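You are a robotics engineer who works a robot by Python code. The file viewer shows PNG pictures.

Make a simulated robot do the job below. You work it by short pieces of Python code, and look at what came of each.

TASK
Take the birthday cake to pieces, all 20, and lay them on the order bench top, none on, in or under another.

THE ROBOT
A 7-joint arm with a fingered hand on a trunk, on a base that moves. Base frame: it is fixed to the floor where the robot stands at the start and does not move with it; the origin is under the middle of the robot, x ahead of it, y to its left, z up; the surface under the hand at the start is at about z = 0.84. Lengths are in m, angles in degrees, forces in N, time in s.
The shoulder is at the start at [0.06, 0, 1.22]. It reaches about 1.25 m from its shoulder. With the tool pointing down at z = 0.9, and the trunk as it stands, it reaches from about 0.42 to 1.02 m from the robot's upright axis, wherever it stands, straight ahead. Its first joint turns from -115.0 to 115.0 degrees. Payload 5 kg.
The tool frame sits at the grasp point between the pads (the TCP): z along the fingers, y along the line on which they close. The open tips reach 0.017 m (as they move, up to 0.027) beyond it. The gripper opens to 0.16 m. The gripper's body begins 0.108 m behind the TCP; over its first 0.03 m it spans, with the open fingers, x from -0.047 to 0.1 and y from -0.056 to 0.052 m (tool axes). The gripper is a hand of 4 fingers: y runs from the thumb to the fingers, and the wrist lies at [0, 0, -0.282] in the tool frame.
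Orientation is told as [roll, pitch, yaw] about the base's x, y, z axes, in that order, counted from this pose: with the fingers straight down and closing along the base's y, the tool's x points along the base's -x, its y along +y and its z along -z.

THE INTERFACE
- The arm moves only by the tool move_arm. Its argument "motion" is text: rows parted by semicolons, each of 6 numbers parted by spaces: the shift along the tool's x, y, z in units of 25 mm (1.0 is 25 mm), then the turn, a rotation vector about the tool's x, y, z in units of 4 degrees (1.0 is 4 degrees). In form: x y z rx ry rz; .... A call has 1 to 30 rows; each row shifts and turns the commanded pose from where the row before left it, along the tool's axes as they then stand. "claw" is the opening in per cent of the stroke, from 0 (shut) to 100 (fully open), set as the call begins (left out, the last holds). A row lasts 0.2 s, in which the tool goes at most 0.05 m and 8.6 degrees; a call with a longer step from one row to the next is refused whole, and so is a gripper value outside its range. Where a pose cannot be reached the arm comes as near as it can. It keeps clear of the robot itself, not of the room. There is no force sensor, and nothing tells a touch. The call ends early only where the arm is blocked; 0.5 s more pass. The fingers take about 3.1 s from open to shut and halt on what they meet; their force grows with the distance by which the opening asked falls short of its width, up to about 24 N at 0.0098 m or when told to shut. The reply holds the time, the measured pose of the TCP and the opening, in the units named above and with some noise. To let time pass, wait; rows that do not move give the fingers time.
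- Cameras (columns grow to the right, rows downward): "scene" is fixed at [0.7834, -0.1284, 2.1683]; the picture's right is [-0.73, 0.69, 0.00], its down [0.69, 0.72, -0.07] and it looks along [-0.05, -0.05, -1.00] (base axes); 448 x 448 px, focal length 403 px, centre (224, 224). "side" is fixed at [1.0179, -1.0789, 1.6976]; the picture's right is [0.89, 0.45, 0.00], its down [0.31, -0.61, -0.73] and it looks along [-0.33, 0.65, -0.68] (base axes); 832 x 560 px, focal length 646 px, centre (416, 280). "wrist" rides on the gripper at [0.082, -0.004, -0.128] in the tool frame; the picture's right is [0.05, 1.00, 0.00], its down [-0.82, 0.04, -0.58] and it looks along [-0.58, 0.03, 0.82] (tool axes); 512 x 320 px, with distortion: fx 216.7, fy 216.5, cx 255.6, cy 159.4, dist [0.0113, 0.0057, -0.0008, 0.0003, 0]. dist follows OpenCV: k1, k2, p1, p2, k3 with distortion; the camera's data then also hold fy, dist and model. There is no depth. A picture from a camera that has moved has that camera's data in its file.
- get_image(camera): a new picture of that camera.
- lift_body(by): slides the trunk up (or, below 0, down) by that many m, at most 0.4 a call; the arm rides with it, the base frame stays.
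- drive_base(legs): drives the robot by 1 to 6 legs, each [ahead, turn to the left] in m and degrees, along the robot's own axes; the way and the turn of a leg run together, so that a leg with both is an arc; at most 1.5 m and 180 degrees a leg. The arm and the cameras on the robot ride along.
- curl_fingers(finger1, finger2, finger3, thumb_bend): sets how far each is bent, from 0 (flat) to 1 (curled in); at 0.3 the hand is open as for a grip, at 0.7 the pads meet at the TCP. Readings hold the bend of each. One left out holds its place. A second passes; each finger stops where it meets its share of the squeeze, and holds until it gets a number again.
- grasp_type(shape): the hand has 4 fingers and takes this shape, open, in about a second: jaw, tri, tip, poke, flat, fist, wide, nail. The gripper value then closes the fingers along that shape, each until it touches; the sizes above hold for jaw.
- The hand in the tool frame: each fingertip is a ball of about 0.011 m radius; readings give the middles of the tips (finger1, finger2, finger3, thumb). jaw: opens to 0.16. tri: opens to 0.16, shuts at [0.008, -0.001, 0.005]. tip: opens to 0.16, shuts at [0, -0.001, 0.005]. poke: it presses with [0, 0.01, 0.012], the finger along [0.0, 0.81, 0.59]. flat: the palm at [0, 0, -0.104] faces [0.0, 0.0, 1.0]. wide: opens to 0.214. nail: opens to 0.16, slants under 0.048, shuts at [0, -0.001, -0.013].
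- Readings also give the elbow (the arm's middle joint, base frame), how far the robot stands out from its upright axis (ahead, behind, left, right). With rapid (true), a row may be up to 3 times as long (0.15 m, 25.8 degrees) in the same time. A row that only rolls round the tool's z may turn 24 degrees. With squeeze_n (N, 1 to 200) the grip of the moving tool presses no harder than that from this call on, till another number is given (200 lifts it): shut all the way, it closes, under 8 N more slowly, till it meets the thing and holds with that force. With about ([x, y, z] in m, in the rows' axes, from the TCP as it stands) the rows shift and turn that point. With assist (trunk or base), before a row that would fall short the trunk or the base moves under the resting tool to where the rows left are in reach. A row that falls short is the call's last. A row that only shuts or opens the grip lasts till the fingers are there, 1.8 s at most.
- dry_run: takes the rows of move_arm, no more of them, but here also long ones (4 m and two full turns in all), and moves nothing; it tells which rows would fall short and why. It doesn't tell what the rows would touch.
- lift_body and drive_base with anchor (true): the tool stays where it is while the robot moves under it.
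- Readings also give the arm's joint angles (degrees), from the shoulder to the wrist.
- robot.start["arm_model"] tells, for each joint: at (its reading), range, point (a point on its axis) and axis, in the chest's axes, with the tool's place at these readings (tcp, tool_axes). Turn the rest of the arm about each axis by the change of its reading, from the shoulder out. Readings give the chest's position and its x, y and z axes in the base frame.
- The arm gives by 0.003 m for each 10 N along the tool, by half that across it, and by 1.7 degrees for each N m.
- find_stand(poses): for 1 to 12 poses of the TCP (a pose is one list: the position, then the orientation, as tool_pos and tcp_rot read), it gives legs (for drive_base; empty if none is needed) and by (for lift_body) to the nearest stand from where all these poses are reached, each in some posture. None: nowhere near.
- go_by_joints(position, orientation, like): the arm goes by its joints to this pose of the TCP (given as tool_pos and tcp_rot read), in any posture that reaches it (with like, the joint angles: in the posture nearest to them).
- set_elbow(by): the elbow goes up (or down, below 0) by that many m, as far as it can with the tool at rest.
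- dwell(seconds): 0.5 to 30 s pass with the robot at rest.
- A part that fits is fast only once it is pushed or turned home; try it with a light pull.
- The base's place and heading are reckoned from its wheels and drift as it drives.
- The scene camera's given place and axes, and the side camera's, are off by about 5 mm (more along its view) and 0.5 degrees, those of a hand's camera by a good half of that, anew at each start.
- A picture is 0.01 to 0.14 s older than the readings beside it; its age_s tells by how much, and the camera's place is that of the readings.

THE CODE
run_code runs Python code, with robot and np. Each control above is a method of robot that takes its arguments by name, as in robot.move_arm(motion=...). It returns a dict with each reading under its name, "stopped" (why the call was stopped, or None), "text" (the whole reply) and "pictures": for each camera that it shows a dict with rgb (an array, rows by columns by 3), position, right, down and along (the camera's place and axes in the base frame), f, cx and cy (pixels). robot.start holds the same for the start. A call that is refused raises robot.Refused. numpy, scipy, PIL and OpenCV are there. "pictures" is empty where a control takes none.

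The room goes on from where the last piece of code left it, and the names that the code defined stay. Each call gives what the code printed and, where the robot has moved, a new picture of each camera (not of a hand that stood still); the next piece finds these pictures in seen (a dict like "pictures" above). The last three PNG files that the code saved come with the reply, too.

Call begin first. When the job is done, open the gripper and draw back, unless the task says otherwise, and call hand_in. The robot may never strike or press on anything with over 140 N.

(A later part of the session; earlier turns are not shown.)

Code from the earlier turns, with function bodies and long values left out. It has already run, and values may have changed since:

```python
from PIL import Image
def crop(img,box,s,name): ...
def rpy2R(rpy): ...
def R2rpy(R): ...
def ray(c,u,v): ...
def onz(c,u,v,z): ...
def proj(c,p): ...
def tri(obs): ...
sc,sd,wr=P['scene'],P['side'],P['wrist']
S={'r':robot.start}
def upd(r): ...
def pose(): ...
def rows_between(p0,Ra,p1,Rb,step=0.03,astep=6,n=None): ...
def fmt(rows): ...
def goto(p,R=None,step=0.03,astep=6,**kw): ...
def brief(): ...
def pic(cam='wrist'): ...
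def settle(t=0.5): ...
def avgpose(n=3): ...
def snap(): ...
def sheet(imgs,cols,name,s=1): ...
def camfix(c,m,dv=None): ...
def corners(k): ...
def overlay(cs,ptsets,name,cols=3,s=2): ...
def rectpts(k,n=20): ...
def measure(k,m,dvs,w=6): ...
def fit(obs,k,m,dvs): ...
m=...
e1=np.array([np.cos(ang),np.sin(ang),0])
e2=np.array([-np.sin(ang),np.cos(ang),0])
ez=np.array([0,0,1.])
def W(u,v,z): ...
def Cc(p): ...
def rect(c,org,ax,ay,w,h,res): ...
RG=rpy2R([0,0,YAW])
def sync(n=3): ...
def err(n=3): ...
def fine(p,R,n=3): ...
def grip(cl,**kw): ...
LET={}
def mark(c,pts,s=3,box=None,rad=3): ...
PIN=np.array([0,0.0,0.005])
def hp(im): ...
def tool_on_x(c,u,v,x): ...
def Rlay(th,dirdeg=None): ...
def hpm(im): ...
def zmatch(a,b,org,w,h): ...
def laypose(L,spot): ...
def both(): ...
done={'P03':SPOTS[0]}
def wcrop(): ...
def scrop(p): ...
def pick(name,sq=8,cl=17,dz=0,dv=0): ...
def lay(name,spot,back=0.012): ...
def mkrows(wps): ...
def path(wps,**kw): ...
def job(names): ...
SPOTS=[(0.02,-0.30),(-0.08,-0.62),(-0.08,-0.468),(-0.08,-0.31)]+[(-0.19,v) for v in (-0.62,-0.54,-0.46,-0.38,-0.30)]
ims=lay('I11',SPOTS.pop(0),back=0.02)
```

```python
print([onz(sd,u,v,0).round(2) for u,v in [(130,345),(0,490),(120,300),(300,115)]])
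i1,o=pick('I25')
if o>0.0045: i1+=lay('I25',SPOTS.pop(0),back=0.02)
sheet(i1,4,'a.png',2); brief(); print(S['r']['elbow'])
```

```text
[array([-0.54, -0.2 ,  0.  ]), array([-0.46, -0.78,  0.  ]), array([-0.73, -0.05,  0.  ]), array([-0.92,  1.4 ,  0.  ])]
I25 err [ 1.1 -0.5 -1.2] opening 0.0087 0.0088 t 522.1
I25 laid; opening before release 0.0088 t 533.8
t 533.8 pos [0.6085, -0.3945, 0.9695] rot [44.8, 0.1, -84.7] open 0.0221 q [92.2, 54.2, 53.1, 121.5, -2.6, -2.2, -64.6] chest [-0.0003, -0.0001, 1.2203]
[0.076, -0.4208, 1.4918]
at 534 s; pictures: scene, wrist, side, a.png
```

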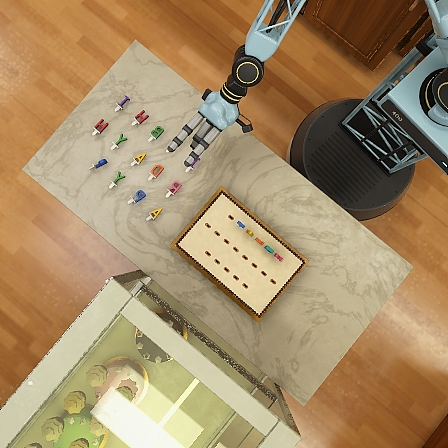

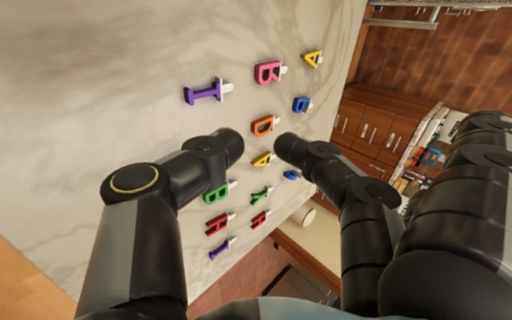

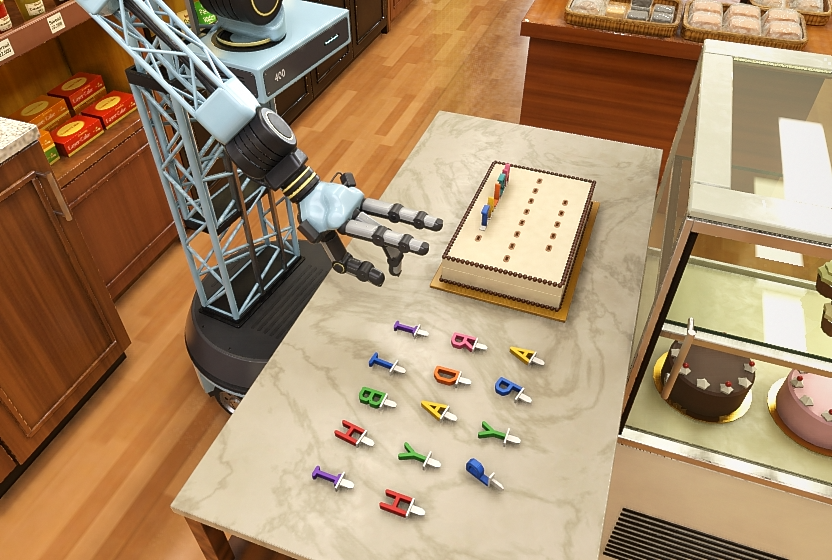

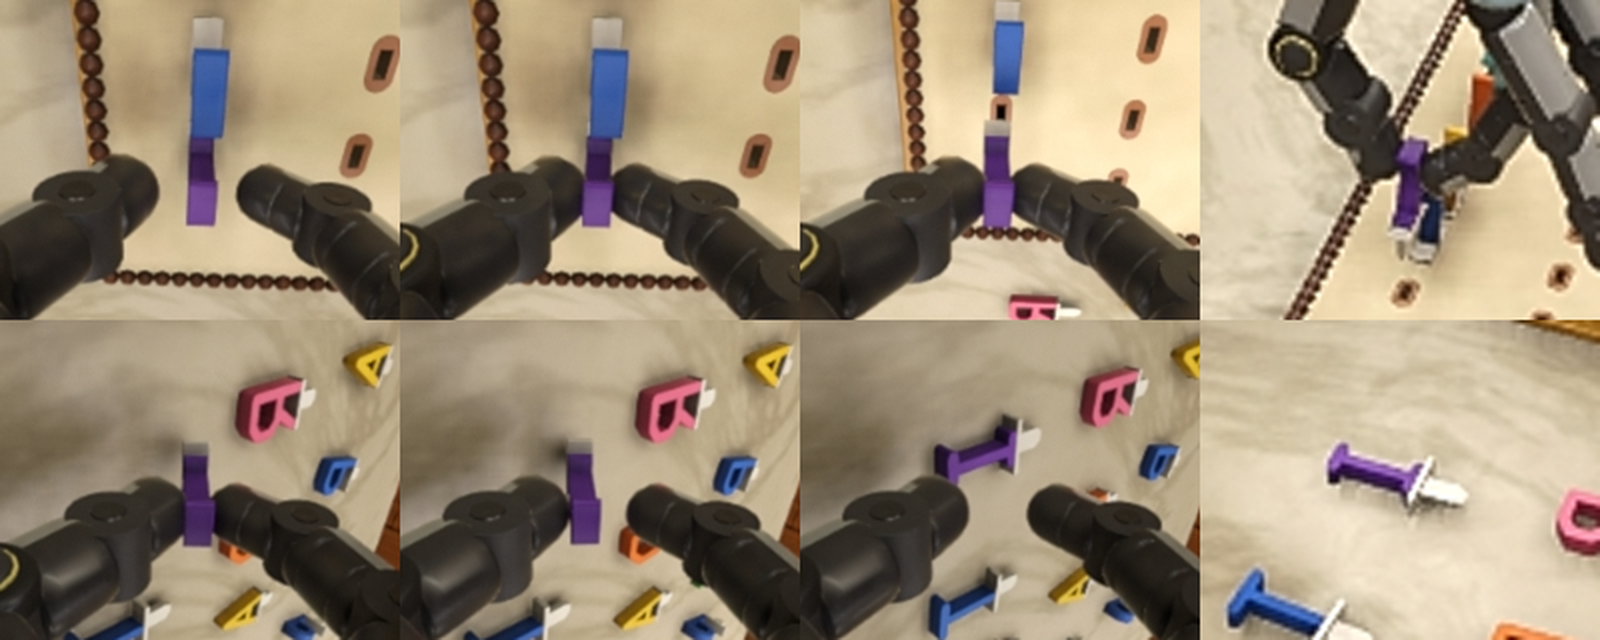

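```python
SPOTS=[(-0.18,-0.61),(-0.18,-0.535),(-0.18,-0.46),(-0.19,-0.375),(-0.18,-0.295)]
def one(n,thr=0.0045):
    i1,o=pick(n)
    if o>thr: i1+=lay(n,SPOTS.pop(0),back=0.02)
    else: print('not laid: look first')
    sheet(i1,4,'a.png',2); brief(); print(S['r']['elbow'])
one('T24')
```

```text
T24 err [ 1.1 -1.1  0.4] opening 0.0079 0.0079 t 549.0
T24 laid; opening before release 0.0075 t 562.3
t 562.3 pos [0.5372, -0.7065, 0.968] rot [45.0, -0.2, -84.5] open 0.0212 q [100.4, 69.0, 54.8, 82.8, -9.6, 33.3, -75.0] chest [0.0007, -0.0002, 1.2198]
[0.0119, -0.4737, 1.3756]
at 562 s; pictures: scene, wrist, side, a.png
```

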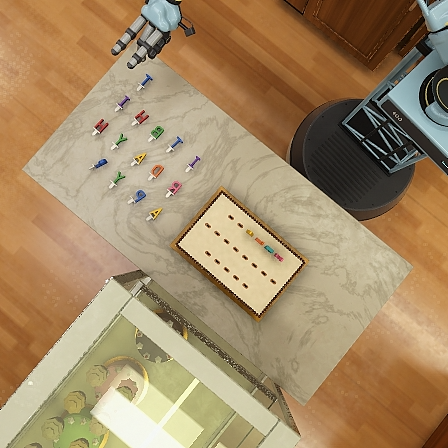

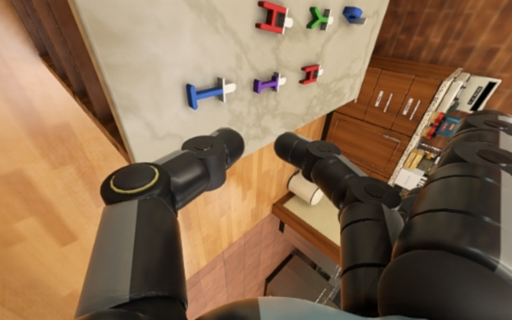

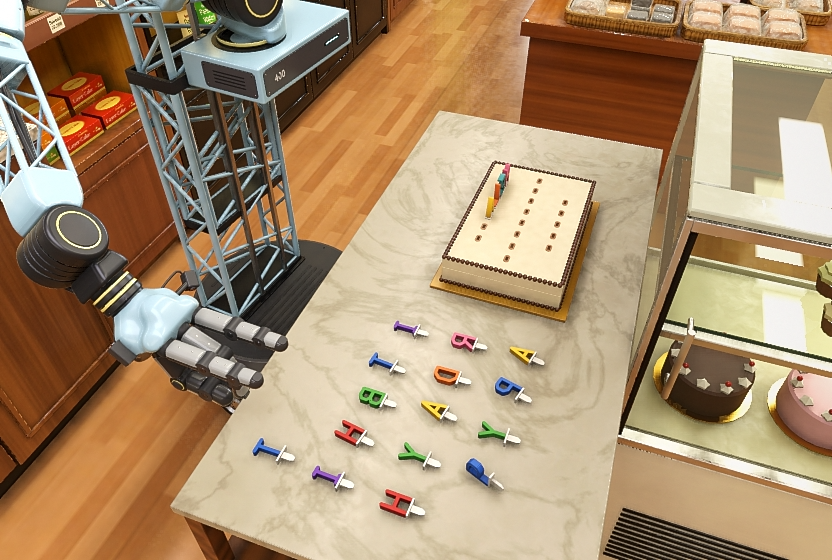

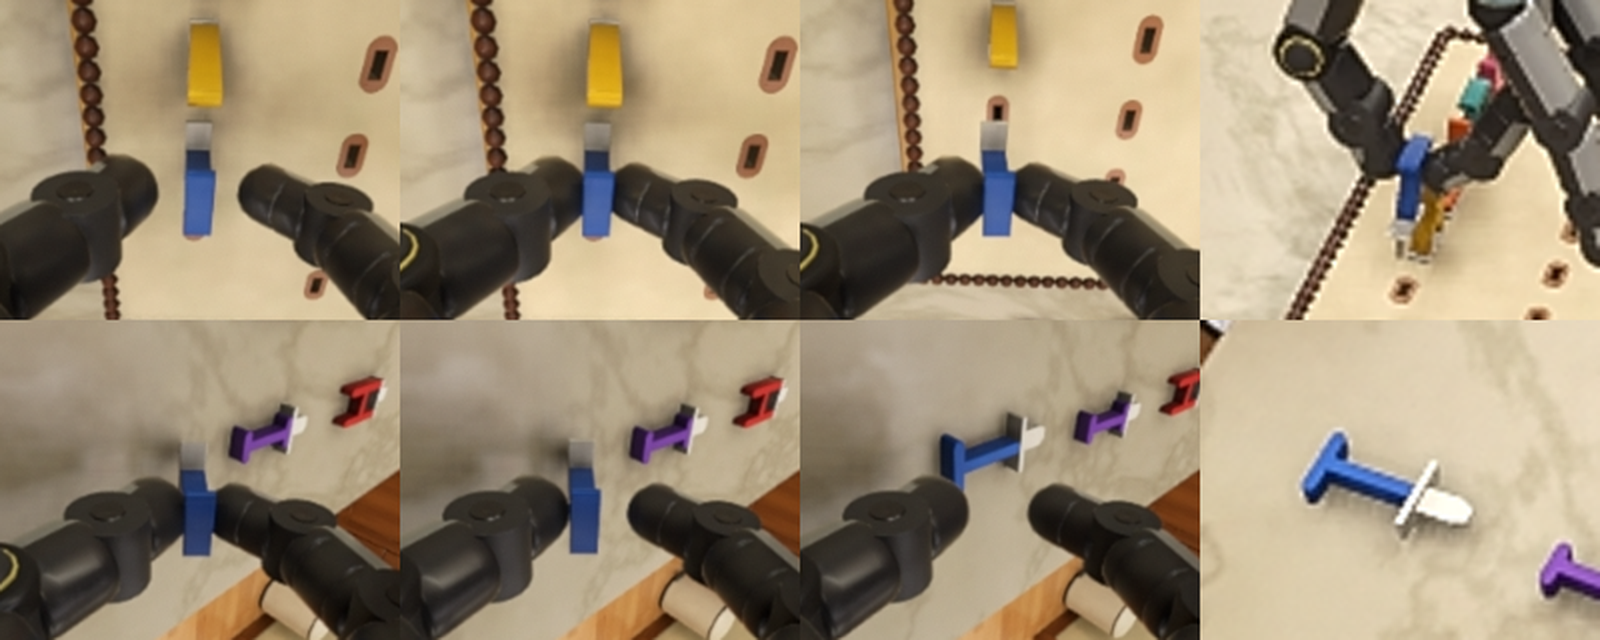

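```python
one('A23',0.003)
```

```text
A23 err [ 1.1 -0.6  0.7] opening 0.007 0.007 t 579.1
A23 laid; opening before release 0.0072 t 592.1
t 592.1 pos [0.5339, -0.6339, 0.9636] rot [45.0, -0.1, -84.3] open 0.0214 q [102.8, 65.3, 54.7, 95.5, -8.1, 24.7, -74.6] chest [-0.0013, -0.0001, 1.2199]
[-0.0087, -0.4594, 1.4043]
at 592 s; pictures: scene, wrist, side, a.png
```

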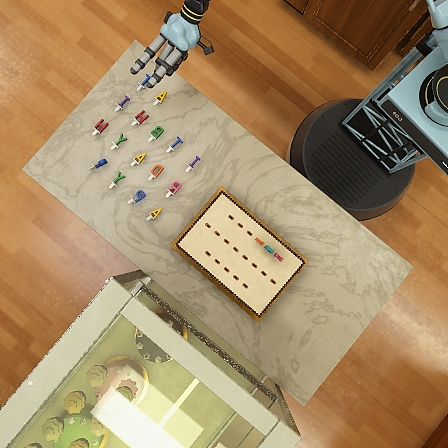

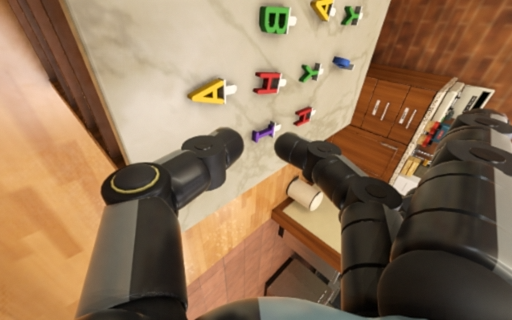

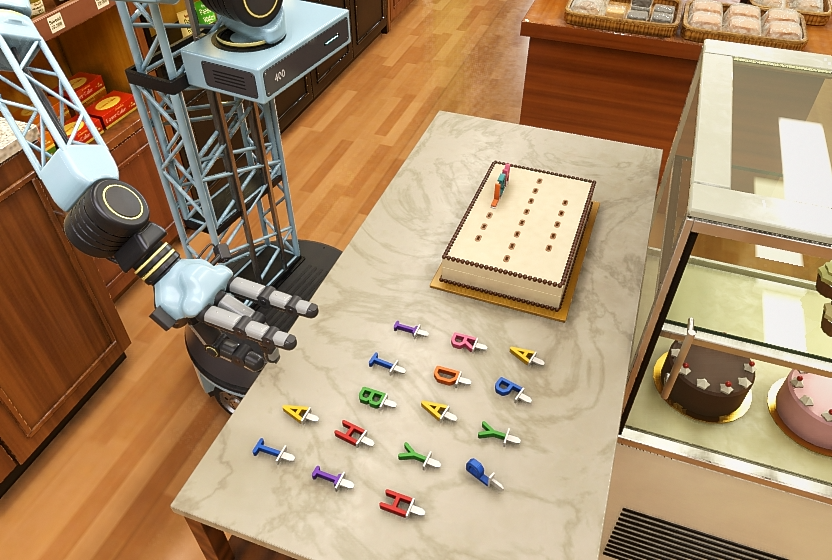

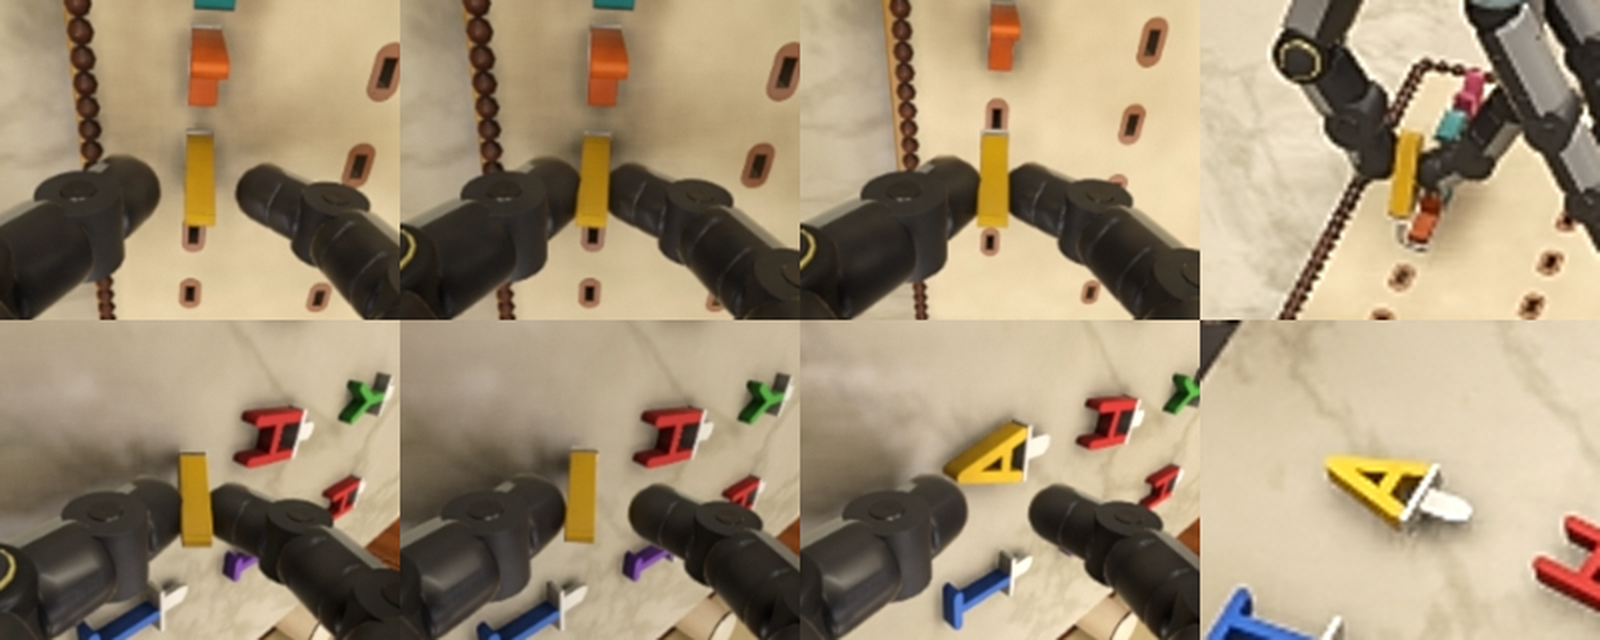

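```python
one('M20',0.003)
```

```text
M20 err [-0.9 -0.4  0. ] opening 0.0064 0.0065 t 608.6
M20 laid; opening before release 0.0065 t 622.2
t 622.2 pos [0.5326, -0.5556, 0.9612] rot [45.1, 0.1, -84.6] open 0.0197 q [103.5, 61.0, 53.8, 107.1, -3.0, 15.9, -76.8] chest [0.0006, -0.0001, 1.2203]
[-0.0137, -0.4441, 1.4405]
at 622 s; pictures: scene, wrist, side, a.png
```

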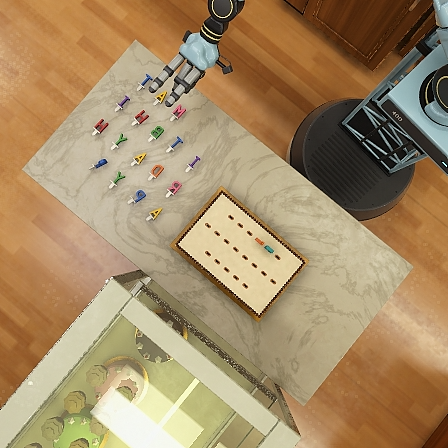

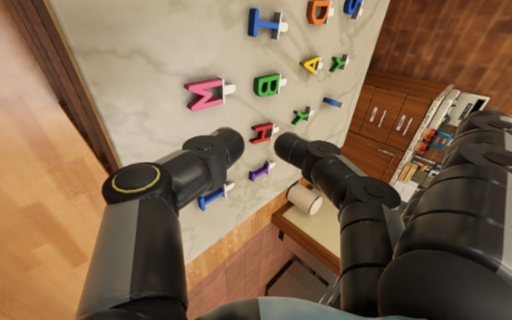

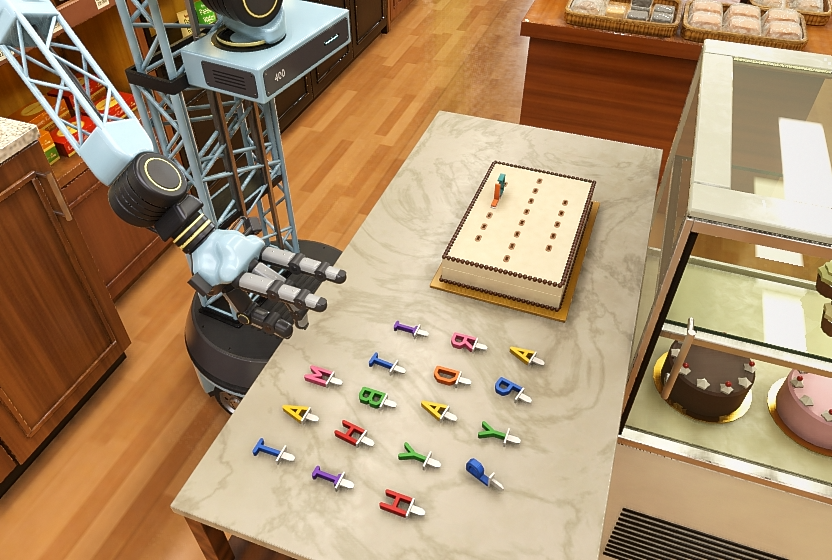

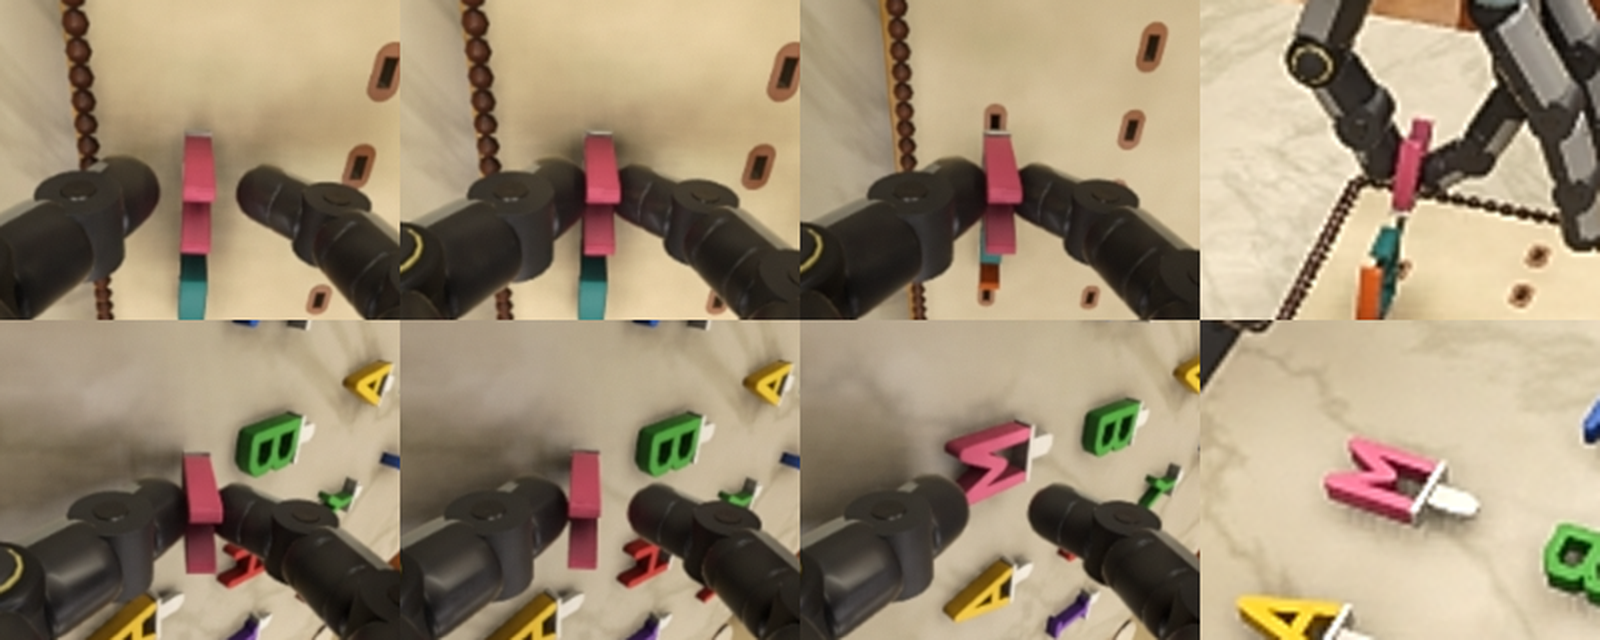

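```python
one('E21',0.002)
```

```text
E21 err [ 0.3 -1.6 -0.7] opening 0.0047 0.0047 t 638.6
E21 laid; opening before release 0.0024 t 652.1
t 652.1 pos [0.509, -0.4683, 0.9649] rot [45.0, -0.1, -84.6] open 0.0194 q [106.7, 56.8, 55.2, 120.8, 4.3, 6.8, -82.7] chest [-0.0002, -0.0001, 1.2206]
[-0.0295, -0.423, 1.4738]
at 652 s; pictures: scene, wrist, side, a.png
```

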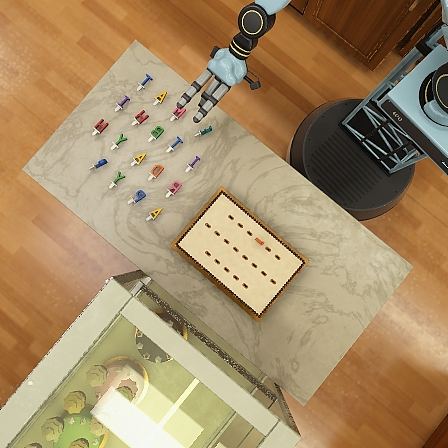

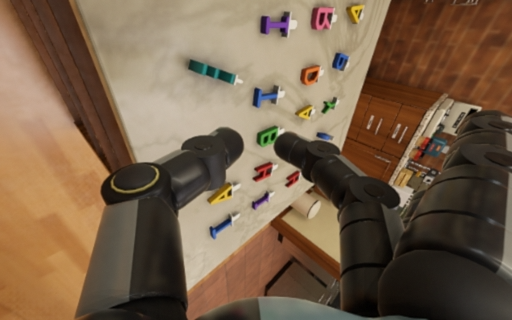

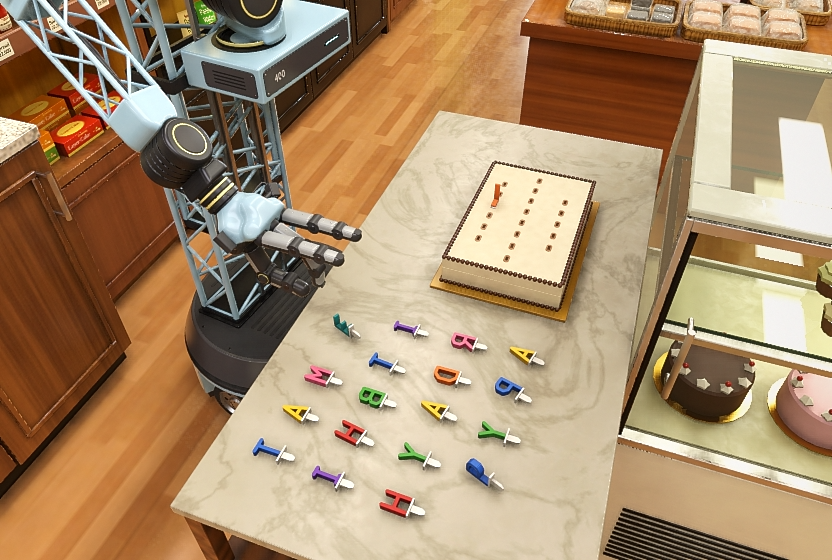

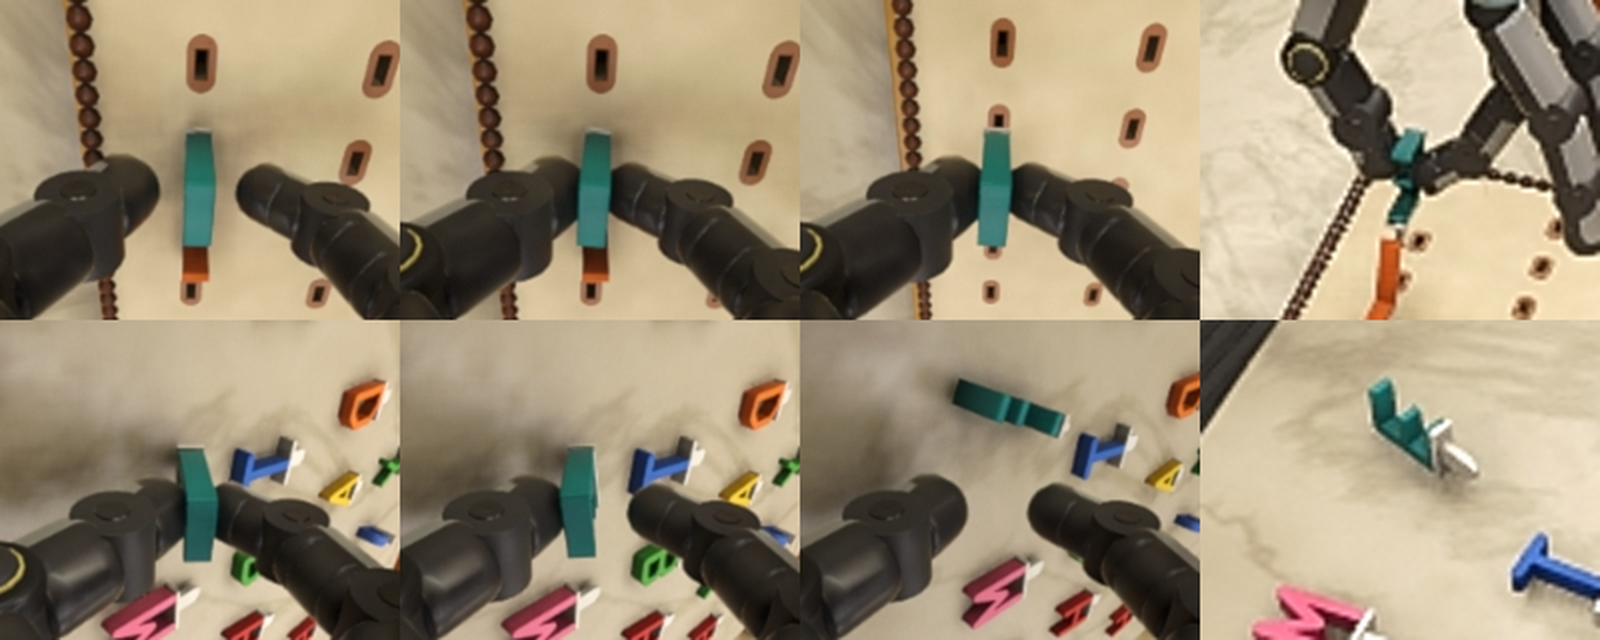

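```python
L=LET['L22']; tg=L['pin']-RG@PIN
p,R=S['cmd']
path([(np.r_[p[:2],1.0],R,0.025),(np.r_[tg[:2],1.02],RG,0.035,5),(tg+e2*(-0.06)+ez*0.05,RG,0.02)],claw=17)
sync(4); l0=camfix(snap(),m)
path([(tg+ez*0.03,RG,0.02)]); fine(tg+ez*0.03,RG,4); path([(tg,RG,0.008)]); print(err(5)); l1=camfix(snap(),m)
ims=[]
for c in (l0,l1):
    im=rect(c,W(L['u']-0.025,L['v']+0.0105+0.025,0.9485),e1,-e2,500,500,0.0001)
    im[::50,::3]=0; im[::3,::50]=0; im[250,:]=(0,255,255); ims.append(im)
    print(Cc(c['tp'])-[L['u'],L['v']+0.0105,0])
sheet(ims,2,'a.png',1.5)
Image.fromarray(mark(l1,[l1['tp']+l1['tR']@np.array([0,0,z]) for z in (-0.0055,0.005,0.034)],s=6,box=(190,80,330,200))).save('b.png')
```

```text
(array([ 0.2632, -0.6778,  0.02  ]), array([-0.1126,  0.1301, -0.1158]))
[-0.0022 -0.0579  0.9952]
[ 0.0002 -0.0007  0.943 ]
at 669 s; pictures: scene, wrist, side, a.png, b.png
```

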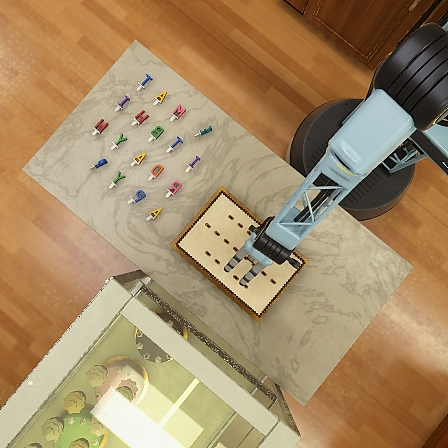

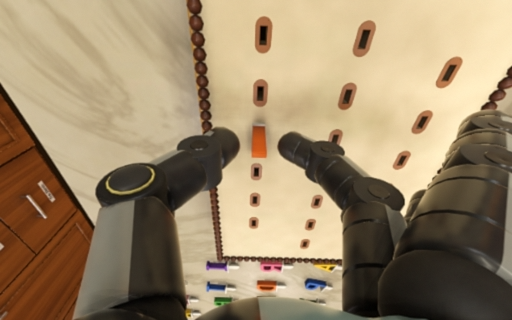

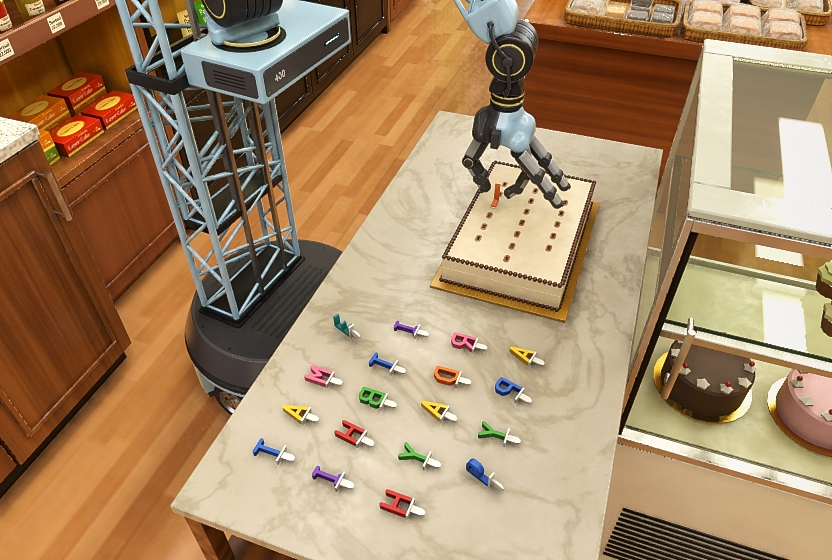

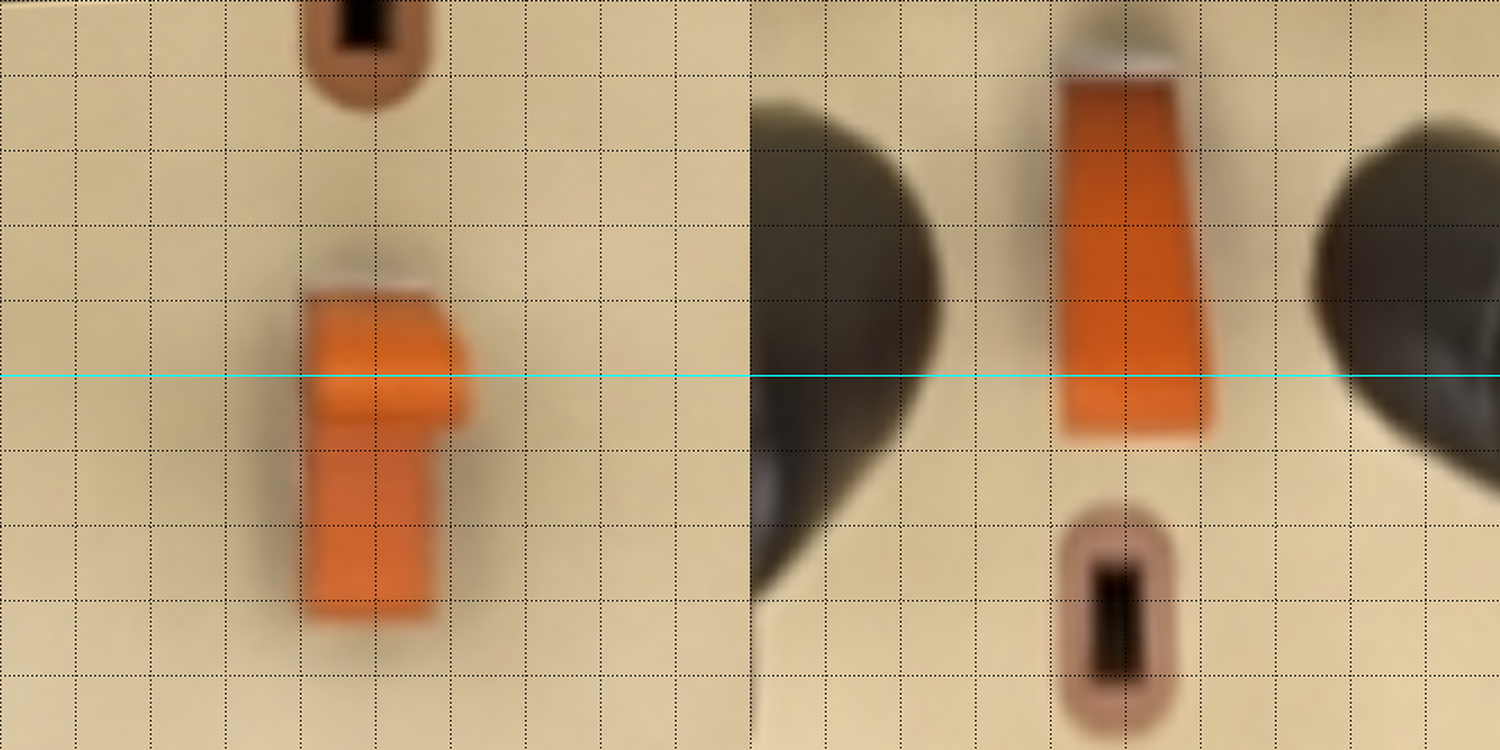

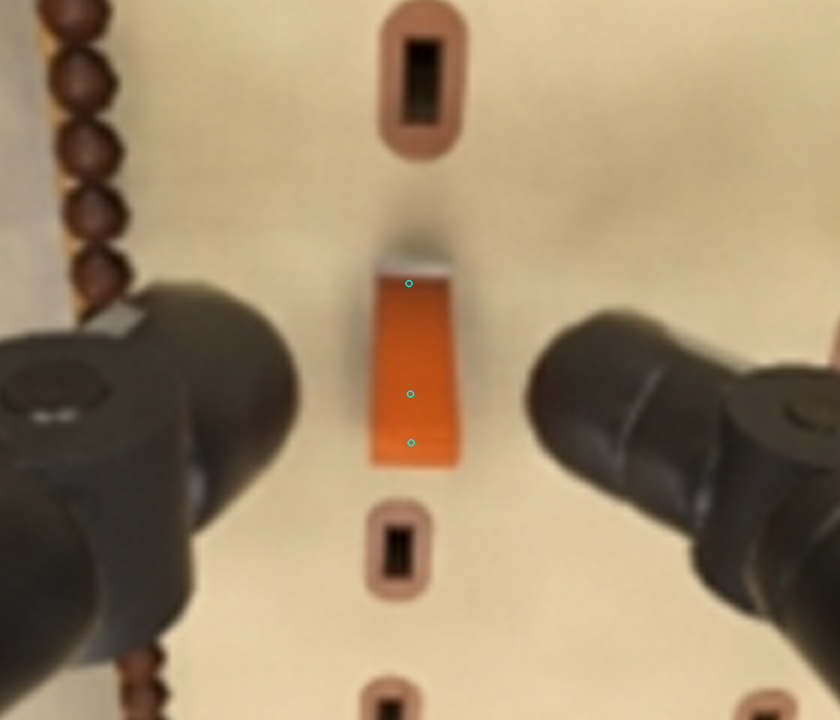

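```python
tg=tg-e2*0.0007+e1*0.0004
path([(tg,RG)]); ims=[wcrop()]
grip(0,squeeze_n=8); r=settle(0.8); print(r['opening']); ims.append(wcrop())
r=path([(tg+ez*0.024,RG,0.003),(tg+ez*0.04,RG,0.008)]); r=settle(1.0); print(r['opening']); ims+=[wcrop(),scrop(tg+ez*0.03)]
sheet(ims,4,'a.png',2)
```

```text
0.0055
0.0054
at 676 s; pictures: scene, wrist, side, a.png
```

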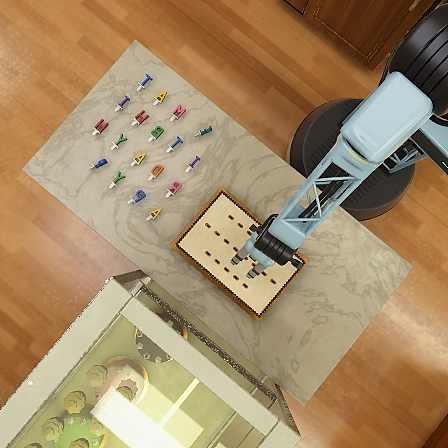

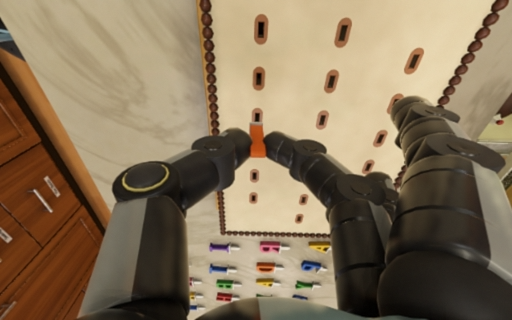

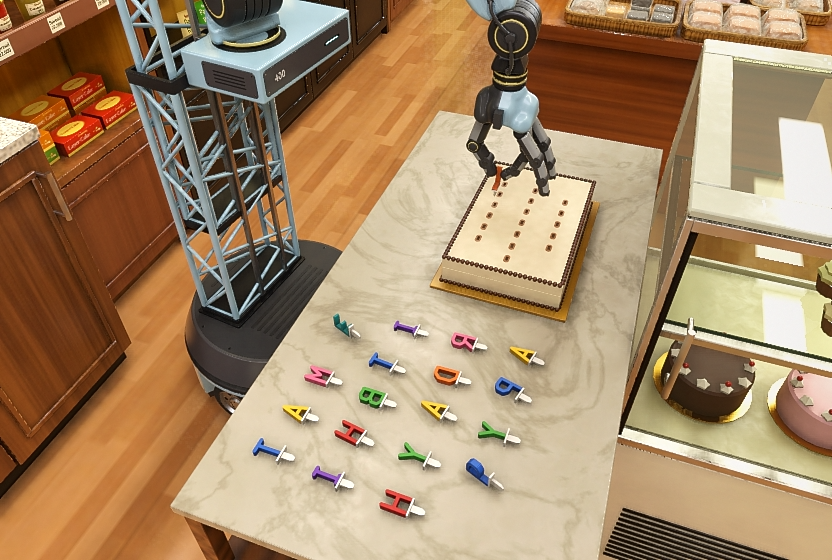

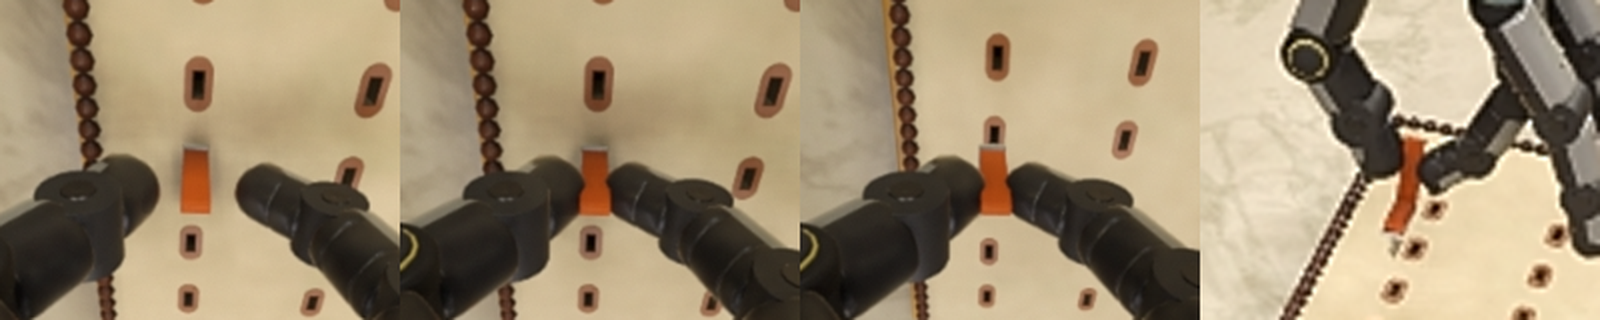

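```python
ims=lay('L22',(-0.17,-0.27),back=0.02); sheet(ims,4,'a.png',2); brief(); print(len(done))
```

```text
L22 laid; opening before release 0.0047 t 688.9
t 688.9 pos [0.5194, -0.3549, 0.9643] rot [44.9, -0.1, -84.3] open 0.0215 q [101.0, 51.5, 53.8, 133.6, -23.4, -7.5, -48.7] chest [-0.0007, -0.0013, 1.2212]
19
at 689 s; pictures: scene, wrist, side, a.png
```

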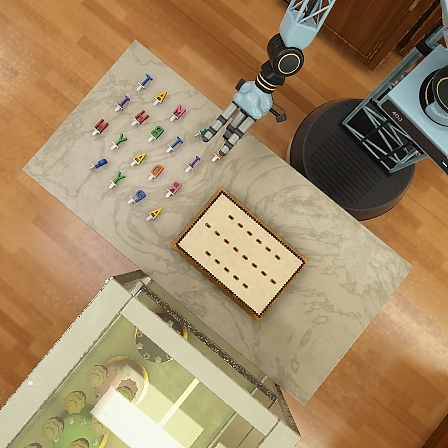

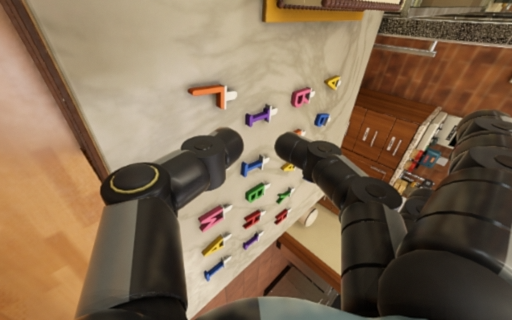

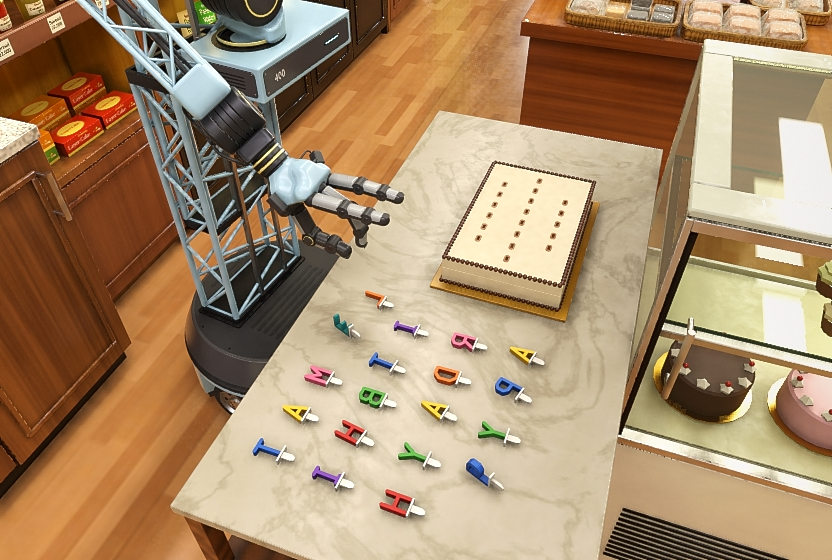

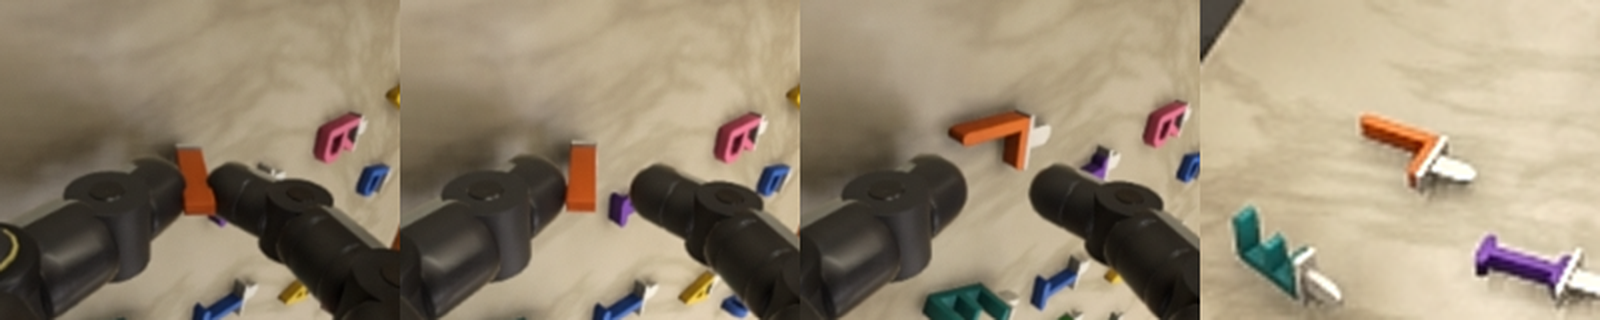

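```python
p,R=S['cmd']
path([(np.r_[p[:2],1.03],R,0.025),(W(-0.06,-0.36,1.10),RG,0.03,5)])
upd(robot.grasp_type(shape='jaw')); grip(100,squeeze_n=200)
f1=pic()
path([(W(0.02,0.06,1.08),RG,0.035)]); f2=pic()
path([(W(0.10,-0.02,1.08),RG,0.035)]); f3=pic()
path([(np.array([0.55,0.10,1.15]),RG,0.035)]); settle(3); brief()
sheet([f1['rgb'],f2['rgb'],f3['rgb']],2,'a.png',1.5)
s=pic('scene'); crop(s['rgb'],(70,55,330,335),4,'b.png')
s2=pic('side'); crop(s2['rgb'],(220,140,640,540),3,'c.png')
```

```text
t 702.8 pos [0.5504, 0.1021, 1.1521] rot [-0.2, 0.1, -84.3] open 0.1592 q [27.5, 12.6, 43.5, 121.8, -11.2, 49.7, 16.9] chest [-0.0005, 0.0015, 1.2196]
at 703 s; pictures: scene, wrist, side, a.png, b.png, c.png
```

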